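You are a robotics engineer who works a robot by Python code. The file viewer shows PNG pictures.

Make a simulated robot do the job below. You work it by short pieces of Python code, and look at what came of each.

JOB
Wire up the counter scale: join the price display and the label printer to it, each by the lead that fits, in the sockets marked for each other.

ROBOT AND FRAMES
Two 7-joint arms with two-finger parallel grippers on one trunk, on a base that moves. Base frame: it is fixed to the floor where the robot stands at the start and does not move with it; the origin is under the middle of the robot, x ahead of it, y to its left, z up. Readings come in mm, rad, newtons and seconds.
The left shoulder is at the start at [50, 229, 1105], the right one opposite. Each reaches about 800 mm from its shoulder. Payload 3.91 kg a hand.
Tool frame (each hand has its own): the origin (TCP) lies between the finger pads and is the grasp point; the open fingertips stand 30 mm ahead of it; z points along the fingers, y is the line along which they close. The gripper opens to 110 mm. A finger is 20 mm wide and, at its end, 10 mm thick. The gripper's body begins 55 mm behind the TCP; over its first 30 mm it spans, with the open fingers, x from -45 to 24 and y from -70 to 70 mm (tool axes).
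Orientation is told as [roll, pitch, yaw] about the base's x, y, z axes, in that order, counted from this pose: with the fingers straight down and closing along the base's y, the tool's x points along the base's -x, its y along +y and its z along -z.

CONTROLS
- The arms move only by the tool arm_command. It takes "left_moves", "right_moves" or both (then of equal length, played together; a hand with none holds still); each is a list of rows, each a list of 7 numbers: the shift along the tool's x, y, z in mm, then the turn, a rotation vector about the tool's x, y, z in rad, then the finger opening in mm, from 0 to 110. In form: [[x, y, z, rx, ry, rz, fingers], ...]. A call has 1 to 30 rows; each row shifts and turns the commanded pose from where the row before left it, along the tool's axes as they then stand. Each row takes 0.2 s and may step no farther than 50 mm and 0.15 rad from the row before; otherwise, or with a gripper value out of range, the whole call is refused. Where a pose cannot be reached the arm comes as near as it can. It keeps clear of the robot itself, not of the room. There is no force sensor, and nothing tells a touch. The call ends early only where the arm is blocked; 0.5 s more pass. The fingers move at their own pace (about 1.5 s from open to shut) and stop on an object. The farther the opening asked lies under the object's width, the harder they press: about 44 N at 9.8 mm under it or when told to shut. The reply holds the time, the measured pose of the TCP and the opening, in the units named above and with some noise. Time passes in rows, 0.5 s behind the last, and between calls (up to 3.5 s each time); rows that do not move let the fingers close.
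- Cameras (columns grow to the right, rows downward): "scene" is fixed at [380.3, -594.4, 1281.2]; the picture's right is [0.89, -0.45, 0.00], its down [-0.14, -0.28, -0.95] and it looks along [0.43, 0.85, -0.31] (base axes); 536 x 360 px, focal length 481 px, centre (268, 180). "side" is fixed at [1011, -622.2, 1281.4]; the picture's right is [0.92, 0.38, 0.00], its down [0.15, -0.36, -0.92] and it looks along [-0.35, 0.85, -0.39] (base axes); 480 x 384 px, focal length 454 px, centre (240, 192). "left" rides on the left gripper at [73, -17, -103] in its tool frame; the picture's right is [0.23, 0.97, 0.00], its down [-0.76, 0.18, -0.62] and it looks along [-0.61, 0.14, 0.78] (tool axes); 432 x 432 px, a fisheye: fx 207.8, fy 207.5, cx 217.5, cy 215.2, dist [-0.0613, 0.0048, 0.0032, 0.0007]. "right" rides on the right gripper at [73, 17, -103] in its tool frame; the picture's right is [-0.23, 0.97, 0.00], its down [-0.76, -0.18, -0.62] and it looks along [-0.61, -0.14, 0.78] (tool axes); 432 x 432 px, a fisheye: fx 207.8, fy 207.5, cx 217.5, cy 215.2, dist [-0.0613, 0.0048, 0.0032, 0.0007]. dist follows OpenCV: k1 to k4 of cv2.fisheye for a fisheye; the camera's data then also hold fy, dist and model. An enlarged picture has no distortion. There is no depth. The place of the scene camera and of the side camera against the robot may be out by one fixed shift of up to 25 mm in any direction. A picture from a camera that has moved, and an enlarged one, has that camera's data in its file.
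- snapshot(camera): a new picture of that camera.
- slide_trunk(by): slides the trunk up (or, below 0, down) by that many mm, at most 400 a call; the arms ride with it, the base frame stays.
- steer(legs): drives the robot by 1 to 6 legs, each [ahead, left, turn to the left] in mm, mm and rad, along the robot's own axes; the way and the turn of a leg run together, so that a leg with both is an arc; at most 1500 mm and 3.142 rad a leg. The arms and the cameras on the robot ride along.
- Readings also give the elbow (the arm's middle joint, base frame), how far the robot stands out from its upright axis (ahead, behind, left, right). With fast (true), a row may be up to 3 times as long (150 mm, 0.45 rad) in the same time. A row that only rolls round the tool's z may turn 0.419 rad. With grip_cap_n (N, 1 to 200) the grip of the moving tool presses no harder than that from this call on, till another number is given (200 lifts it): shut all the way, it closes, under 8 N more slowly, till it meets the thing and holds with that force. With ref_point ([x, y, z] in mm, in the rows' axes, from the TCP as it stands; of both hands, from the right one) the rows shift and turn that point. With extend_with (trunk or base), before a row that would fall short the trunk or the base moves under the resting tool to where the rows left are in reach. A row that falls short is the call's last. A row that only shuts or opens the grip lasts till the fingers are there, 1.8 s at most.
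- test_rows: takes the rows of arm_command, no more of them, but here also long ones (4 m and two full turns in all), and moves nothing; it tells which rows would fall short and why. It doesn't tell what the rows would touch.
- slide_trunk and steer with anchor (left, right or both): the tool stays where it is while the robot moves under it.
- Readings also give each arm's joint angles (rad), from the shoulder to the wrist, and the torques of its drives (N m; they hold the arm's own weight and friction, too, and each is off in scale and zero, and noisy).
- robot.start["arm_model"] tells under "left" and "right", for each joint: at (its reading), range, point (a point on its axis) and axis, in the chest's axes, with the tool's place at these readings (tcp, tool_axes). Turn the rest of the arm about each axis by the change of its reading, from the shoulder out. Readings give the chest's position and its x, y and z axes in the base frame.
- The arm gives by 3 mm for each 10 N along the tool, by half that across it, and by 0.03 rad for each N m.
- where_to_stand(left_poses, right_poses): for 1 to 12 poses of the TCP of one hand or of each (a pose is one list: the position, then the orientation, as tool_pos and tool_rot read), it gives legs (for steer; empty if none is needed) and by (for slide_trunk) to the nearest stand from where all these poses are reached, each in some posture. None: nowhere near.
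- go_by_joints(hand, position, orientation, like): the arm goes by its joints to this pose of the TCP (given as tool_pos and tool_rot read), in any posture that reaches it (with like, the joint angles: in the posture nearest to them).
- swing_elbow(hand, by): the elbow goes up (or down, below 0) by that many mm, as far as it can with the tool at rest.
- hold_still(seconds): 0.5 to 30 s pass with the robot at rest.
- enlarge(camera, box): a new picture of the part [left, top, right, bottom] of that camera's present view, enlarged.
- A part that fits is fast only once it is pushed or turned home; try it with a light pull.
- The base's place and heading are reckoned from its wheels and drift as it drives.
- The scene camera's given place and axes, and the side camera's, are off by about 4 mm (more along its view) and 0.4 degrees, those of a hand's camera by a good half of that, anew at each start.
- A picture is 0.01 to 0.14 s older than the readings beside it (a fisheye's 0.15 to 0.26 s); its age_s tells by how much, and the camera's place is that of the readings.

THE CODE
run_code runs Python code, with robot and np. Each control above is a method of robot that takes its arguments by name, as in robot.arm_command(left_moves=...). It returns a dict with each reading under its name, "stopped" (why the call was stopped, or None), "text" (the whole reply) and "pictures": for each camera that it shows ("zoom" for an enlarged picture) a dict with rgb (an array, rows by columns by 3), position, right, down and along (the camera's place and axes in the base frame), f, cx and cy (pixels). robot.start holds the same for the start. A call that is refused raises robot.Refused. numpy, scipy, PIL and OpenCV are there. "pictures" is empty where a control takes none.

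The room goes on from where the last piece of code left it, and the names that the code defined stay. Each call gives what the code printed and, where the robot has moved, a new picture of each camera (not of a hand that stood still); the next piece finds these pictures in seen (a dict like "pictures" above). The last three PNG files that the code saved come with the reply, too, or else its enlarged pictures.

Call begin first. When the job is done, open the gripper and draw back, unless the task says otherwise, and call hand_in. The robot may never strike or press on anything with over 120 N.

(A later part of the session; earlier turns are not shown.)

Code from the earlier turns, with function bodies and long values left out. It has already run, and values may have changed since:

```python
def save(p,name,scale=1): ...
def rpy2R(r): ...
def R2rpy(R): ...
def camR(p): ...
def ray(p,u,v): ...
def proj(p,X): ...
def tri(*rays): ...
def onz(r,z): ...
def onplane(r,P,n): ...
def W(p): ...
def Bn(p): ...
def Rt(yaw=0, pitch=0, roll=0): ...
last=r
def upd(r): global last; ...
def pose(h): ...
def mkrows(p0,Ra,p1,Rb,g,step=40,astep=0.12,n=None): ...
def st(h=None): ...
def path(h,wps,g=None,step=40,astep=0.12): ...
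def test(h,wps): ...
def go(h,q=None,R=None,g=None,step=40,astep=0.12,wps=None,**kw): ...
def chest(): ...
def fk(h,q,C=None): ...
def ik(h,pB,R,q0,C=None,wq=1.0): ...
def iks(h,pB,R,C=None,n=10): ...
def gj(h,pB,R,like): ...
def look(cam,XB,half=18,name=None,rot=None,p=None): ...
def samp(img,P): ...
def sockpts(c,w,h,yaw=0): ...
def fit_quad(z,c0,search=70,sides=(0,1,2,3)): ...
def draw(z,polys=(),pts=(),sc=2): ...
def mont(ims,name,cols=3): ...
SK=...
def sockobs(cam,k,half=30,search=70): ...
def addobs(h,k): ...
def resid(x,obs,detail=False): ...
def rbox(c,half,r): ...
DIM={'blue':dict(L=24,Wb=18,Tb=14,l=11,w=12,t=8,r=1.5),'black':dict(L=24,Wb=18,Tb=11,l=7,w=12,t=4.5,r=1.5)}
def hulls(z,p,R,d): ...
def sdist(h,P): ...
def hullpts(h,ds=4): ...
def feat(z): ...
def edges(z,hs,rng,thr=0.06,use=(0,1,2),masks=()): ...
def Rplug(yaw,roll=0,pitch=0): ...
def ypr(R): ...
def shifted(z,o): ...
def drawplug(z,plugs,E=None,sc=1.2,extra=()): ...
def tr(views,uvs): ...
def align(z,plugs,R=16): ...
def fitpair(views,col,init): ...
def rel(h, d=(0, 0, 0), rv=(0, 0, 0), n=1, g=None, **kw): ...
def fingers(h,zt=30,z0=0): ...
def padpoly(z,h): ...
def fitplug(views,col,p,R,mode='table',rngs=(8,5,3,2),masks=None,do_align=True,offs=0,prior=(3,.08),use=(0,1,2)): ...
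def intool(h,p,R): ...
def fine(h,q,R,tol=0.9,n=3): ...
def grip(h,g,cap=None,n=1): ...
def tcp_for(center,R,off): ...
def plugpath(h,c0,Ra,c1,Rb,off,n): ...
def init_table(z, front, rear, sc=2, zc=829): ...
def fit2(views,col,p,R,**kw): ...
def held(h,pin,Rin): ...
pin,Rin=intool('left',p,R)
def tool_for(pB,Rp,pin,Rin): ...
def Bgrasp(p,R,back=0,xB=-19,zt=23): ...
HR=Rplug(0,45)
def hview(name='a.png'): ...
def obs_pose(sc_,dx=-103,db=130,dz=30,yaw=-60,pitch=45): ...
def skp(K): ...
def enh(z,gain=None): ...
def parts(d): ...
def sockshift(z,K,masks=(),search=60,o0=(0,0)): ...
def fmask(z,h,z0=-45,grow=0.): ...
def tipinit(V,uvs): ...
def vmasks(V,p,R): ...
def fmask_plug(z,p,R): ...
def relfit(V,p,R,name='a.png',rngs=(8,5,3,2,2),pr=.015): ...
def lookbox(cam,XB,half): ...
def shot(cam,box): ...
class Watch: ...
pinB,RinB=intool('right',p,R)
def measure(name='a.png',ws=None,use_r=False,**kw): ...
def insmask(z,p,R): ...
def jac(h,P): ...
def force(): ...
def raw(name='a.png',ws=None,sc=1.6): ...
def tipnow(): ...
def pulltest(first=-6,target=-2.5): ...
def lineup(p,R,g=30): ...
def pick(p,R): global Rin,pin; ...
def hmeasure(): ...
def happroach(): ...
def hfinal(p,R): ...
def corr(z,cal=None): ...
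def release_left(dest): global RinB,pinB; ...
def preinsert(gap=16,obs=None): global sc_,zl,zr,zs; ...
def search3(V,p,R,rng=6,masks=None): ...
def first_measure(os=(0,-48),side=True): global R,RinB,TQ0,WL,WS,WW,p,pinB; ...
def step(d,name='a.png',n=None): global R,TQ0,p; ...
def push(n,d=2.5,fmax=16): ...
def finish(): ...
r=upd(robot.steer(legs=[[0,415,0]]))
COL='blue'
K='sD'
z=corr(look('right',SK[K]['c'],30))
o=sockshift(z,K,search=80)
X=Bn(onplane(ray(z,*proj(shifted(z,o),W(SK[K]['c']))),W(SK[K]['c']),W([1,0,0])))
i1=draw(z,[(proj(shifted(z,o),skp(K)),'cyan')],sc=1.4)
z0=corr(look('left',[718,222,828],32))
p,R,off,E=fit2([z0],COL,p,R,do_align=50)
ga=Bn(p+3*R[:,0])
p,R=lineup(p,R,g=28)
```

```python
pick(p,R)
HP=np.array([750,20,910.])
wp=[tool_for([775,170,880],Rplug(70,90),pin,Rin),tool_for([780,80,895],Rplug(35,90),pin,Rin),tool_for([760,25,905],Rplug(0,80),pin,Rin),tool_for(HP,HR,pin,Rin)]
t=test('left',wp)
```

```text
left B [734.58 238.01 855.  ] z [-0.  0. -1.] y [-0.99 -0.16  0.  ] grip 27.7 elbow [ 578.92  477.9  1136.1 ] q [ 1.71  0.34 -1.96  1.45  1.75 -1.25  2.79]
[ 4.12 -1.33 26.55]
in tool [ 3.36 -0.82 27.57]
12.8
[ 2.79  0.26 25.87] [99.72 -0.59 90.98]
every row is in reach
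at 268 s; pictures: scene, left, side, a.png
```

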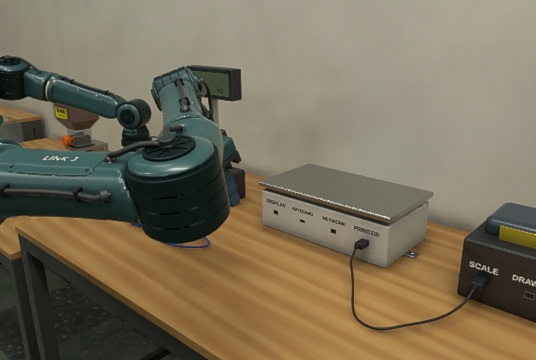

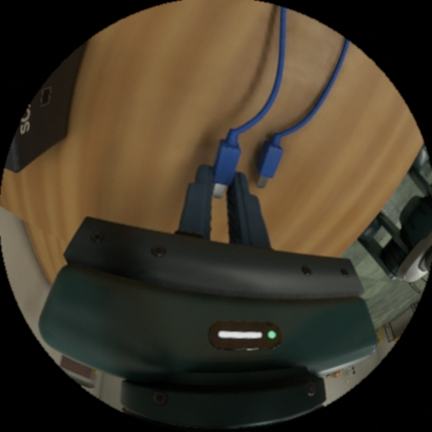

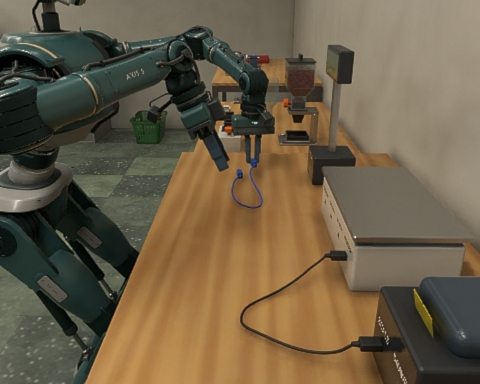

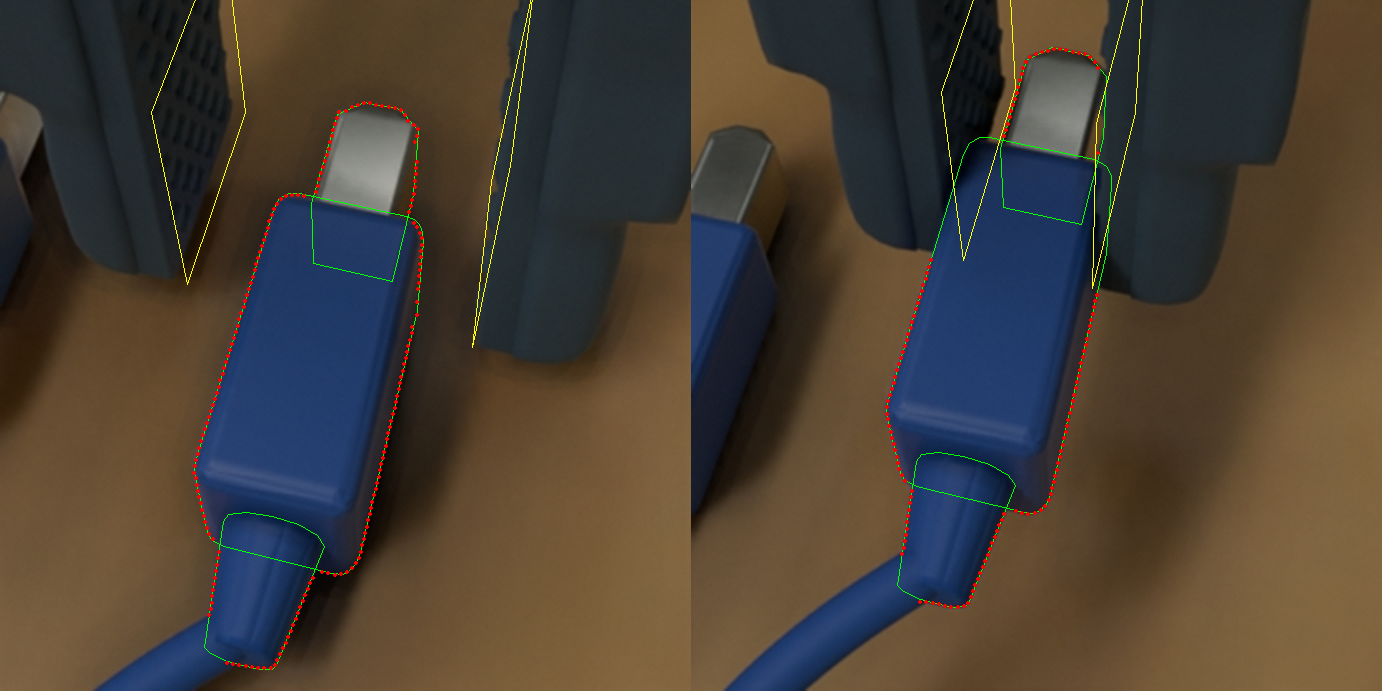

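```python
go('right',[670,-190,1000],Rt(0,25))
r=go('left',wps=wp,step=10,astep=.07);st()
```

```text
left B [752.79  38.22 928.4 ] z [-0.01 -0.72 -0.69] y [ 0.01  0.69 -0.72] grip 12.8 elbow [ 589.22  424.54 1060.9 ] q [ 1.42  0.17 -1.49  1.22  1.9  -0.91  0.87]
right B [ 670.53 -188.66  999.5 ] z [ 0.42 -0.   -0.91] y [-0.  1. -0.] grip 33.6 elbow [ 356.72 -368.04 1114.9 ] q [ 1.69  1.4  -1.47  2.1   1.41 -1.41  0.71]
at 278 s; pictures: scene, right, left, side
```

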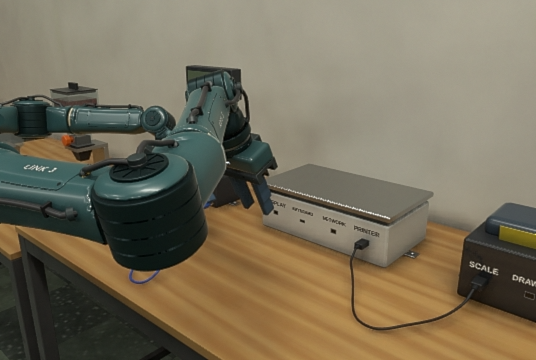

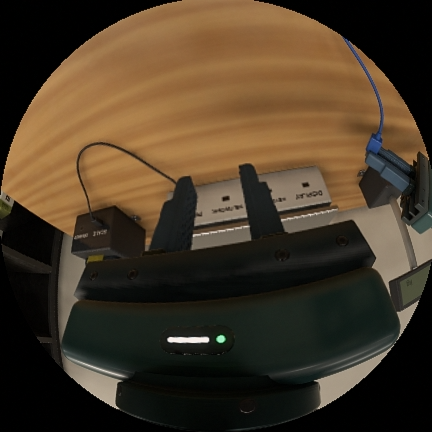

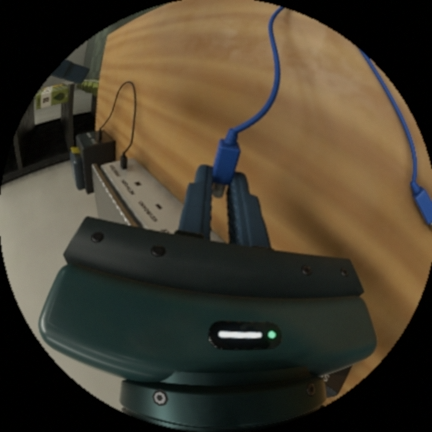

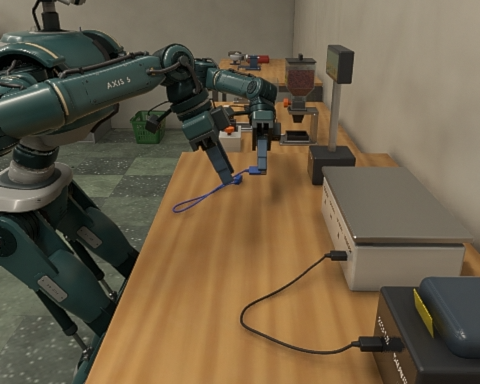

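```python
p,R=happroach()
```

```text
seen minus told (plug frame) [0.71 0.27 0.15] depth diff 1.48 [-0.02 -0.18 44.97] [-0.36  0.02 43.95]
grip point in plug frame [-42.12   1.33  39.11]
seen minus told (plug frame) [ 0.84 -0.72  0.89] depth diff 0.95 [-0.02 -0.18 44.97] [-0.25 -0.18 43.94]
grip point in plug frame [-26.13  -0.18  12.29]
at 283 s; pictures: scene, right, side, a.png
```

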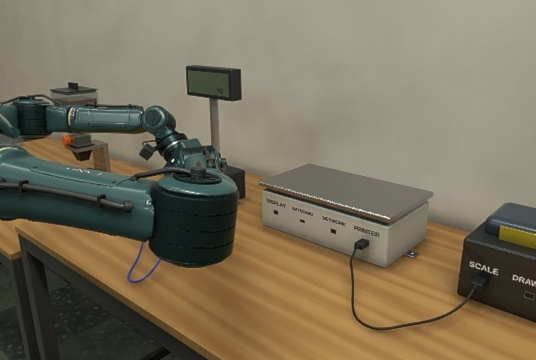

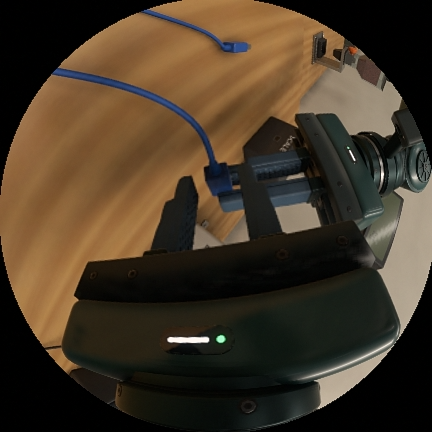

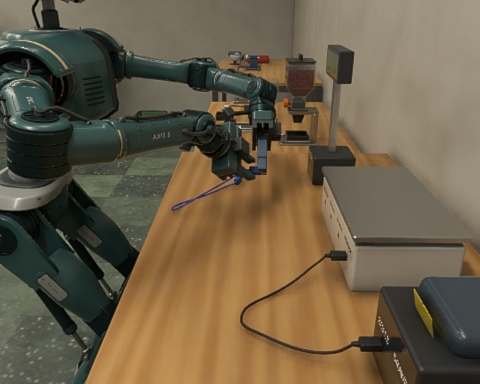

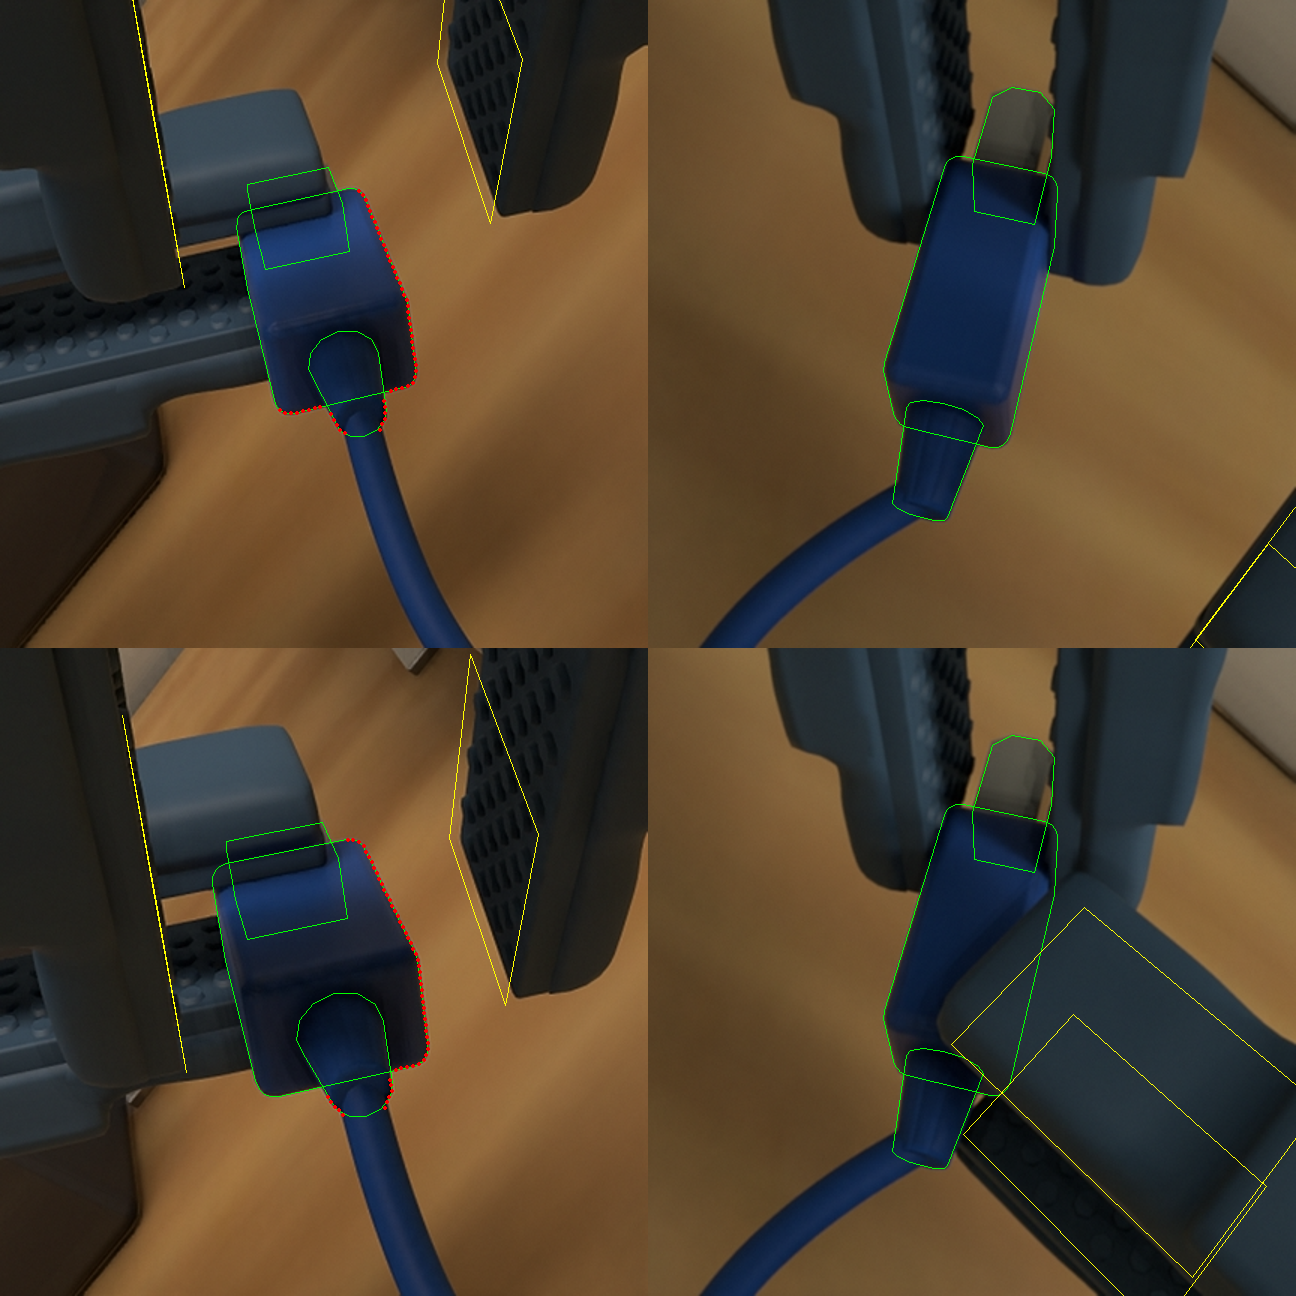

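```python
p,R=hfinal(p,R)
```

```text
seen minus told (plug frame) [ 1.05 -0.09  1.24] depth diff 0.95 [-0.02 -0.18 44.97] [-0.22  0.08 43.88]
grip point in plug frame [-19.63  -0.41  -1.21]
at 284 s; pictures: scene, right, side, a.png
```

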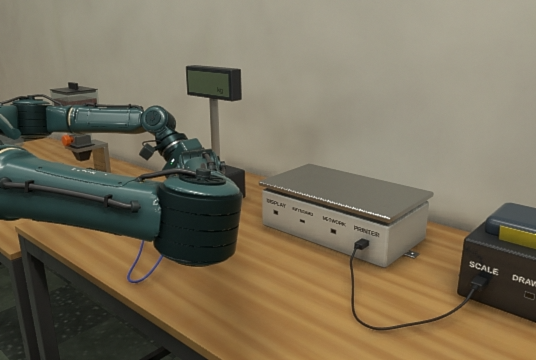

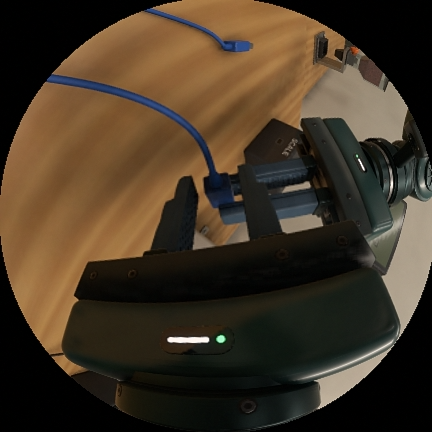

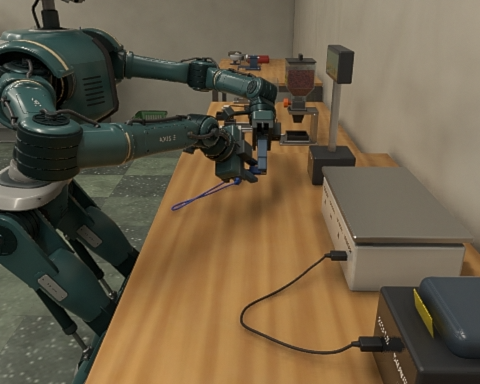

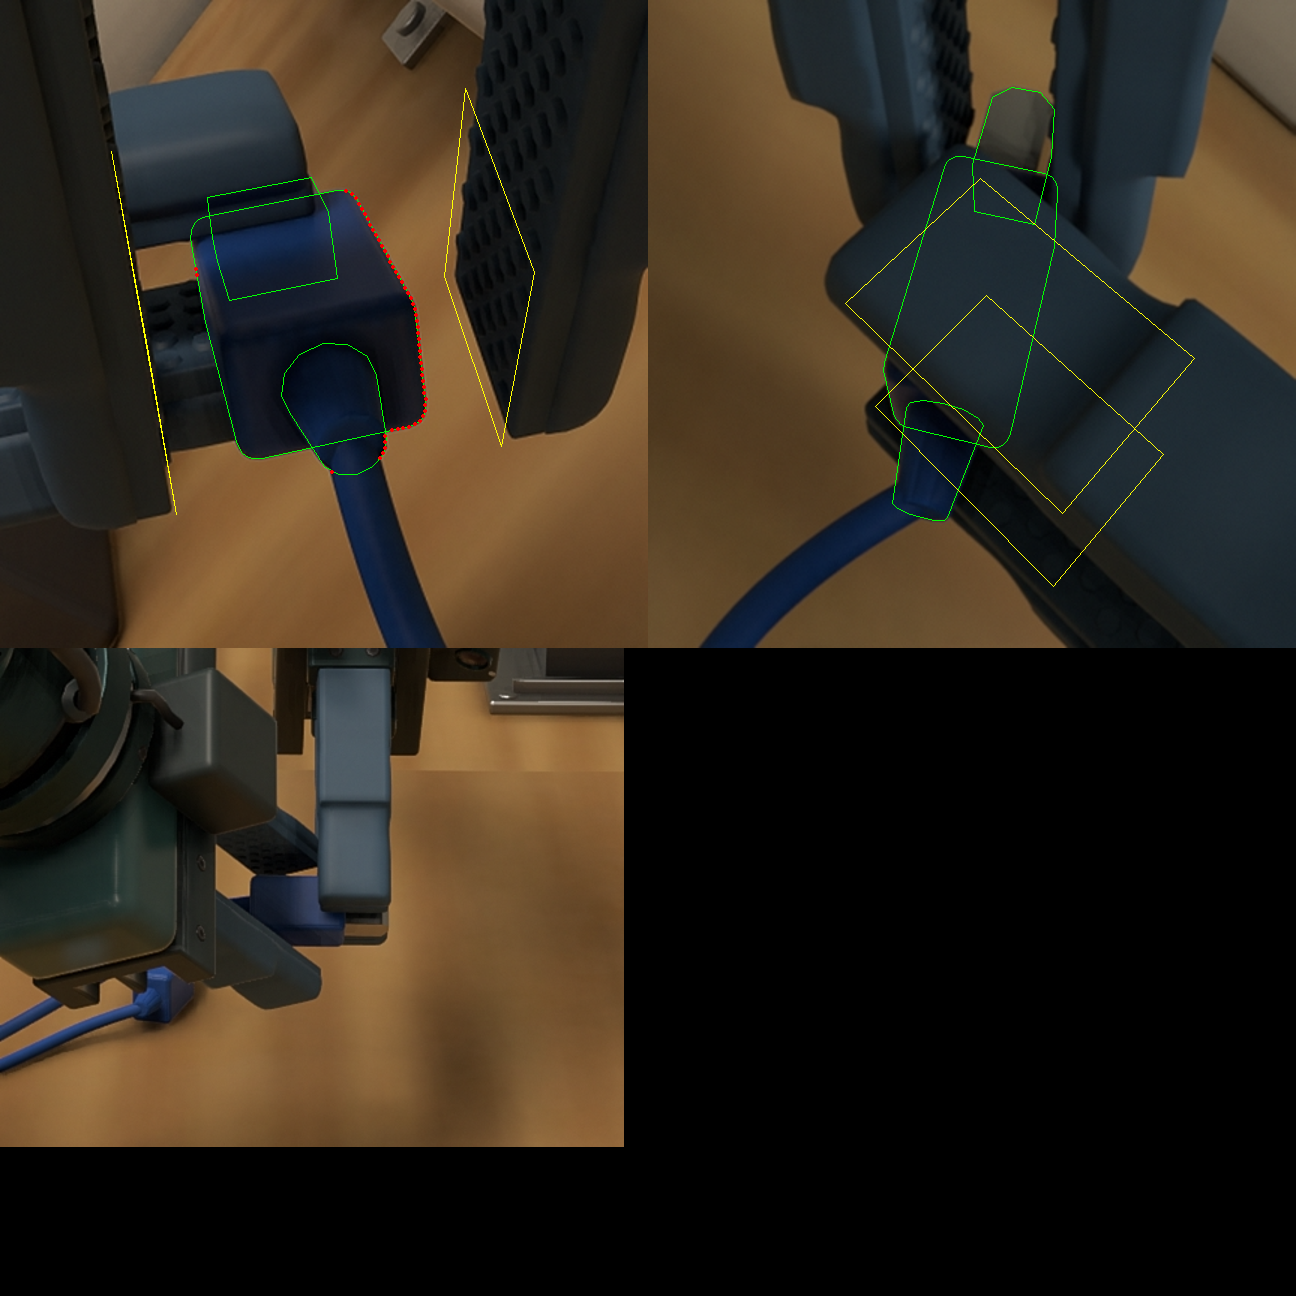

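```python
grip('right',0,200,4);print(last['right_grip_width'],last['left_grip_width'])
assert 15<last['right_grip_width']<18.5
release_left([790,-30,885])
```

```text
16.7 12.8
25.8 16.7
left B [746.11 190.42 981.2 ] z [-0.01 -0.72 -0.7 ] y [ 0.01  0.7  -0.72] grip 25.8 elbow [ 546.66  548.24 1080.8 ] q [ 1.45  0.59 -1.38  1.51  2.   -1.07  0.78]
right B [759.8  -29.55 905.  ] z [ 0.5   0.   -0.87] y [0.   1.   0.01] grip 16.7 elbow [ 501.83 -279.55 1103.2 ] q [ 1.54  0.83 -1.67  1.9   1.03 -1.22  1.19]
[-18.39  -0.61  32.56] [-0.2  -1.3   0.47]
at 293 s; pictures: scene, right, left, side, a.png
```

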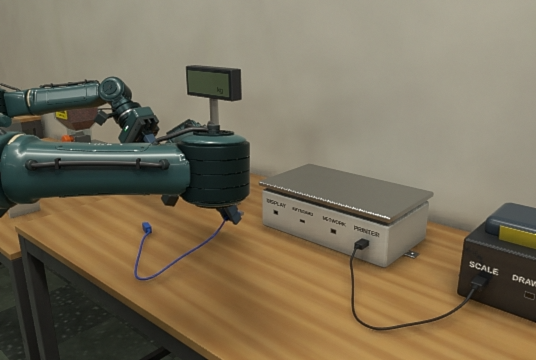

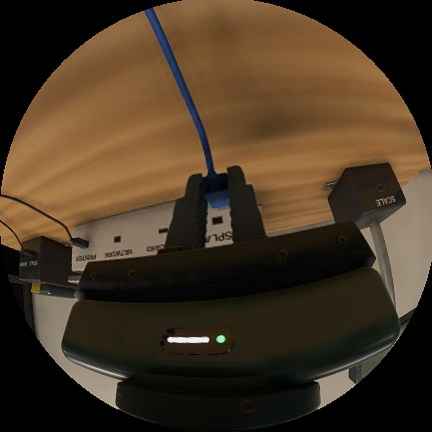

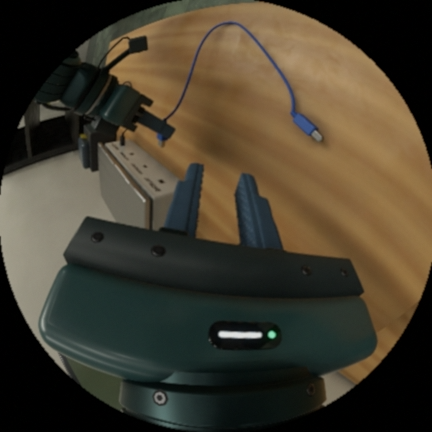

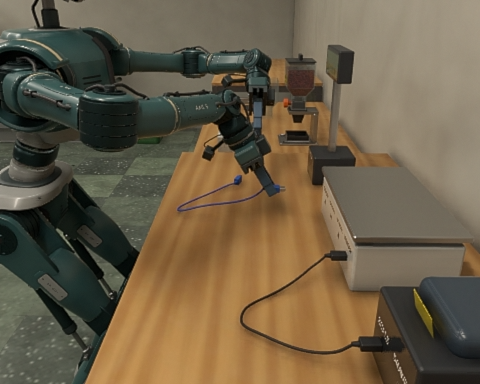

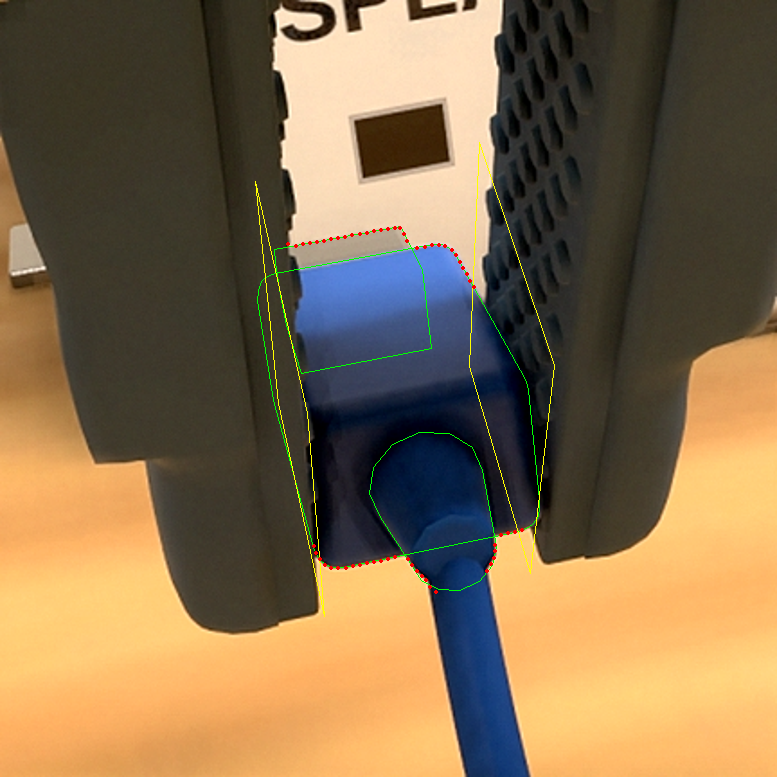

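```python
pinB=pinB+np.array([1.8,0.3,-2.4])   # the depth from this one camera reads long, as found with the black plugs
for k in('sD','disp'): SK[k]['c']=SK[k]['c']+np.array([1,-1.5,0.5])
K='sD';preinsert(gap=18)
```

```text
every row is in reach
left B [784.07  84.29 894.7 ] z [ 0.35 -0.61 -0.71] y [ 0.87  0.5  -0.  ] grip 60.0 elbow [ 579.51  465.38 1051.4 ] q [ 1.39  0.3  -1.56  1.45  1.3  -0.73  0.15]
right B [826.3  -47.46 881.7 ] z [ 0.5   0.   -0.87] y [-0.01  1.   -0.  ] grip 16.7 elbow [ 525.6  -257.08 1085.9 ] q [ 1.5   0.74 -1.65  1.59  1.08 -1.12  0.98]
at 300 s; pictures: scene, right, left, side, a.png
```

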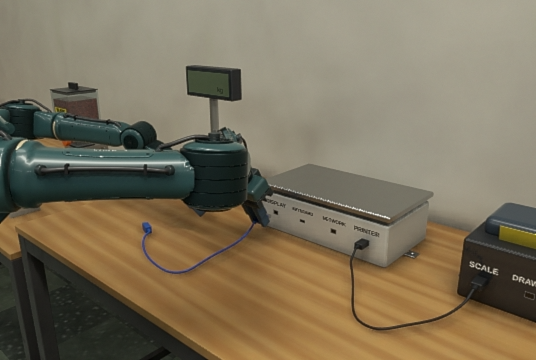

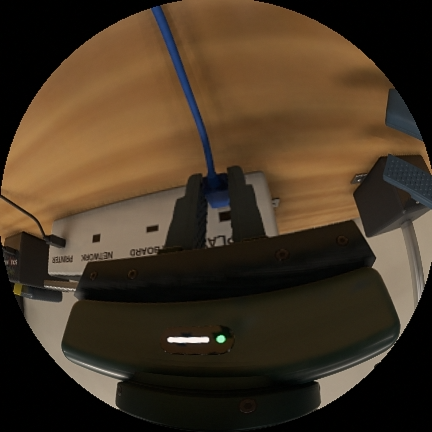

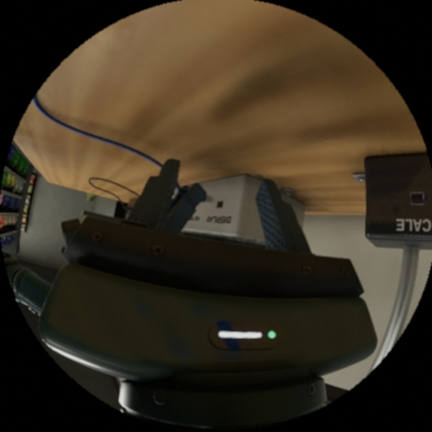

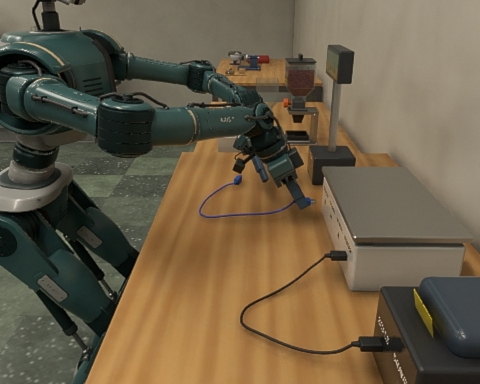

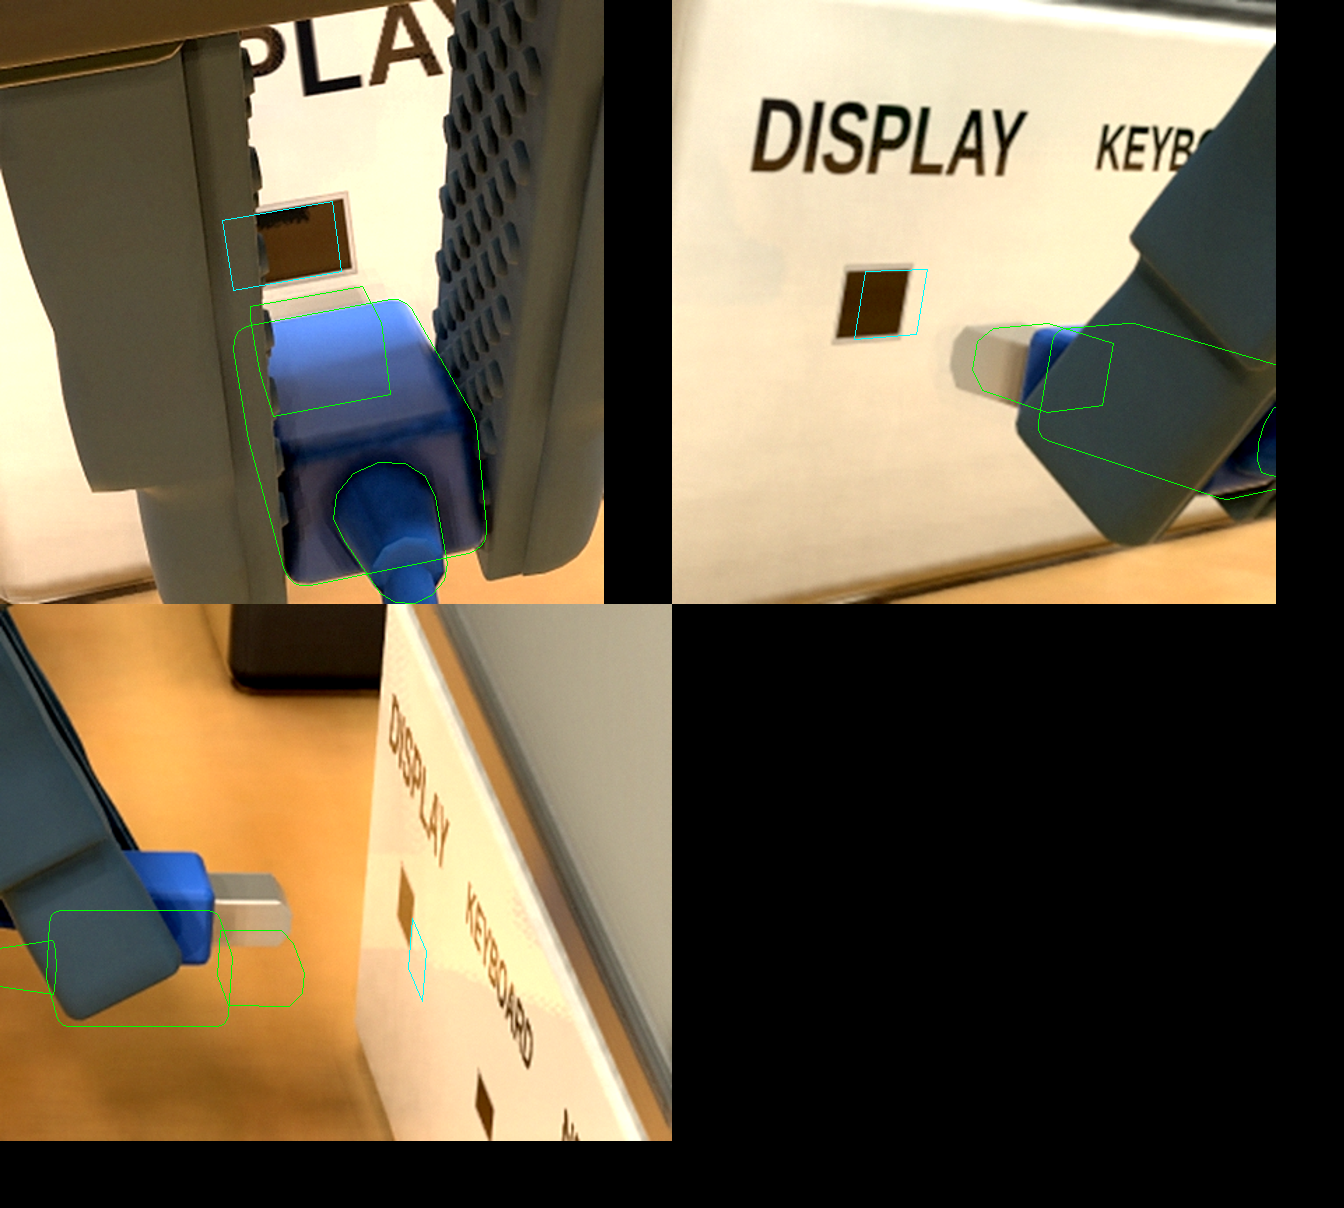

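```python
tip=first_measure(os=(-9,-37))
```

```text
[ -8.3 -37.7]
[-12.5   0. ] [ 7.6 -1.8]
tip rel socket [-19.44   1.88  -1.46] ypr [1.14 0.11 0.3 ]
[-16.59   1.19  29.86]
at 300 s; pictures: a.png
```

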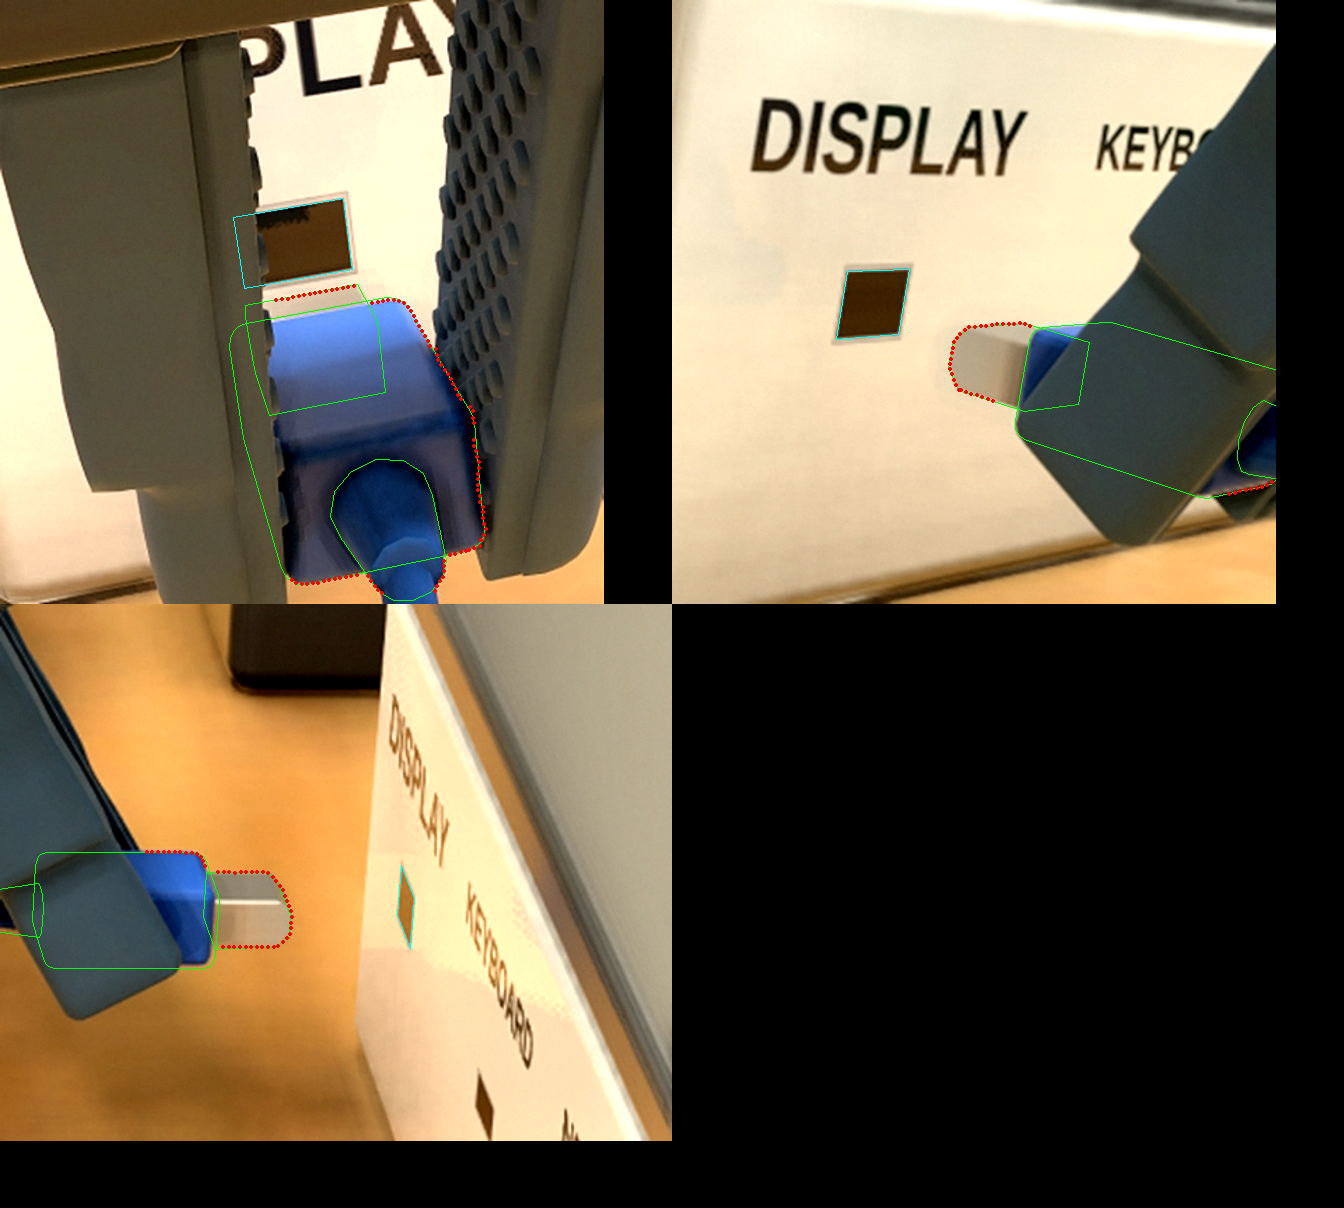

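```python
R=Rplug(0.4,0,0);pinB,RinB=intool('right',p+W([0,.15,0]),R);p=p+W([0,.15,0])
tip=step((15,-1.7,1.45))
```

```text
shift [(array([-0.54,  0.13]), 0.97), (array([ 0.01, -0.  ]), 0.99)] pred [-4.44  0.17  0.01]
tip rel socket [-4.77 -0.07  1.22] ypr [ 0.3  -0.04 -0.07] F [ 0.53 -0.04 -0.21]
at 302 s; pictures: scene, right, side, a.png
```

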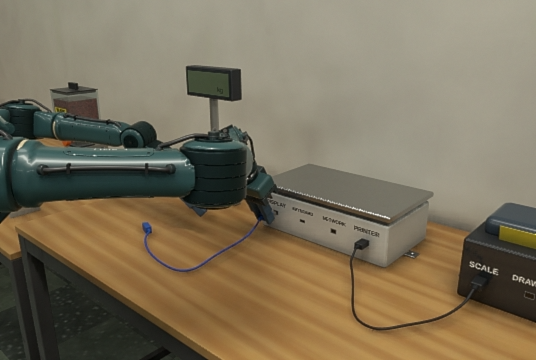

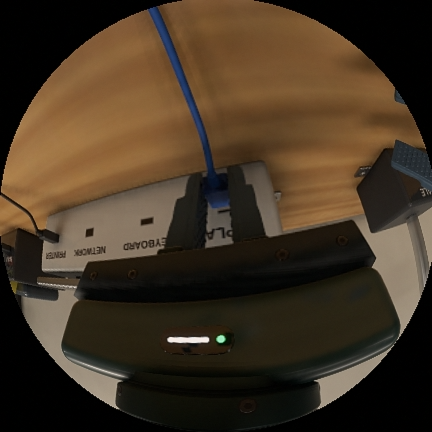

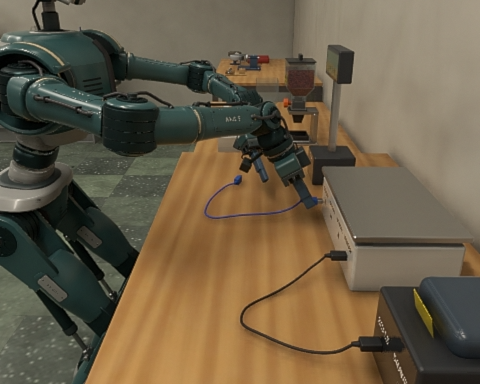

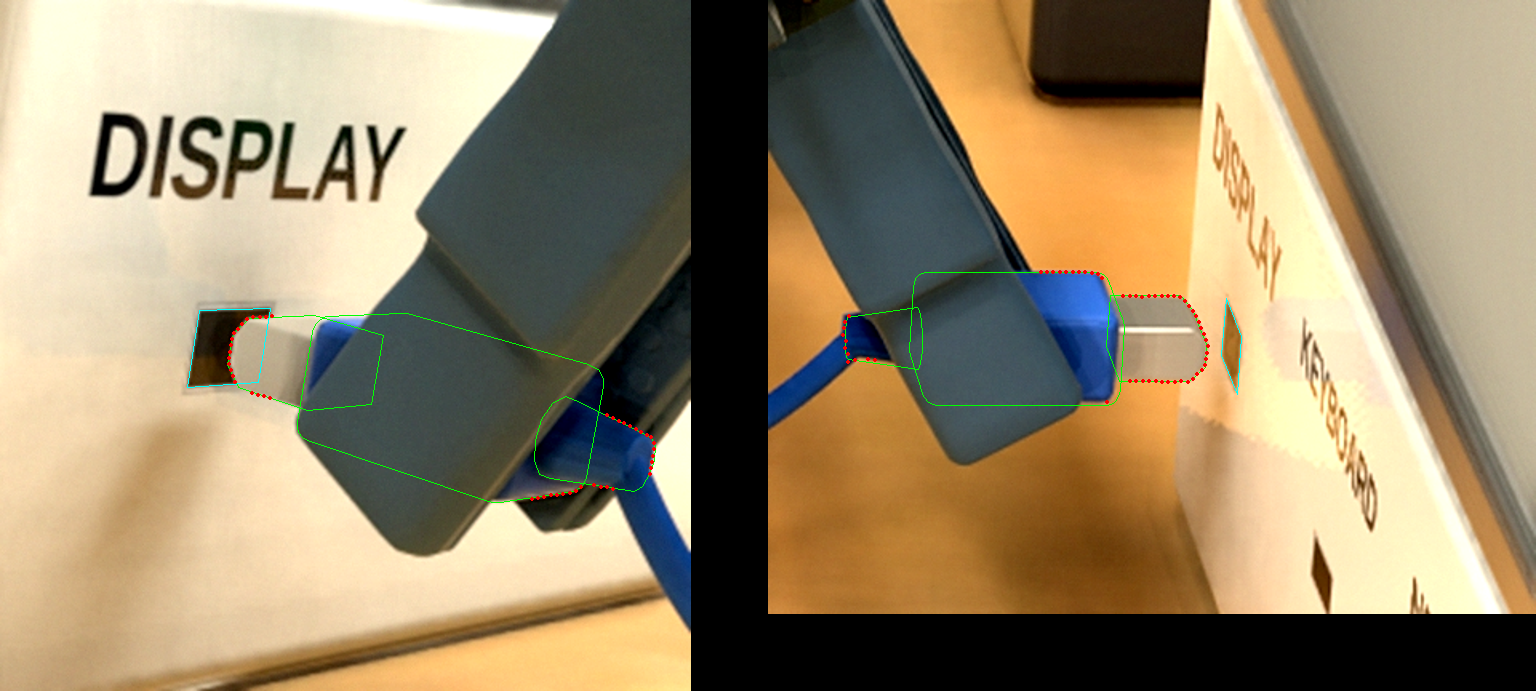

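```python
tip=step((2.7,0,-1.1))
```

```text
shift [(array([-0.39, -0.16]), 0.98), (array([ 0.02, -0.03]), 0.98)] pred [-2.07 -0.07  0.12]
tip rel socket [-2.37  0.08 -0.22] ypr [ 0.29 -0.09 -0.14] F [-0.03 -0.02  0.37]
at 303 s; pictures: scene, side, a.png
```

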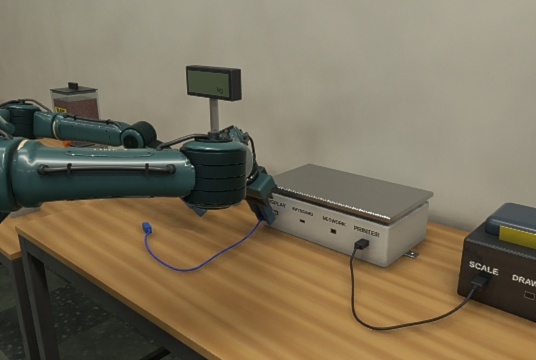

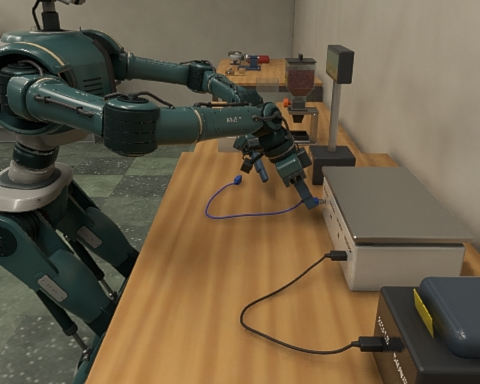

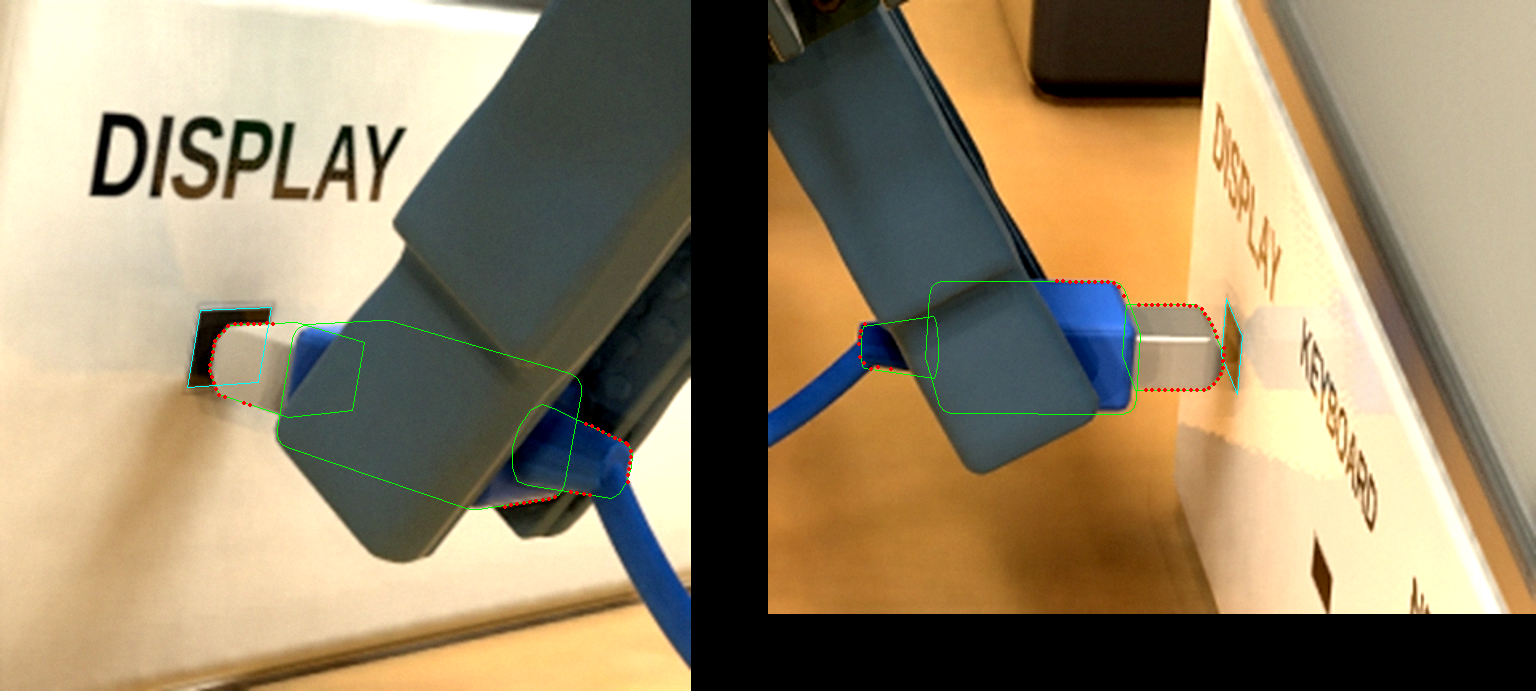

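```python
rel('right',(2,0,.1),n=2);TQ0=np.array(last['right_joint torques']);push(9,fmax=18)
```

```text
0 [ 2.31 -0.05  0.26] F [ 0.51 -0.01 -0.24]
1 [ 4.43 -0.79 -1.04] F [1.74 0.13 0.64]
2 [ 6.47  0.08 -0.94] F [ 2.67 -0.22  0.03]
3 [ 7.18 -0.29 -0.13] F [ 5.09 -0.14 -0.07]
4 [ 9.98  0.85 -0.87] F [ 8.93 -0.4  -0.7 ]
5 [12.27  0.36  0.83] F [ 8.25 -0.35 -0.9 ]
6 [14.61 -0.46  0.21] F [10.5   0.15  0.19]
7 [14.69 -0.37  0.19] F [14.62  0.78 -1.14]
8 [14.63 -0.52  0.26] F [21.24  0.67 -1.67]
at 309 s; pictures: scene, right, side, a.png
```

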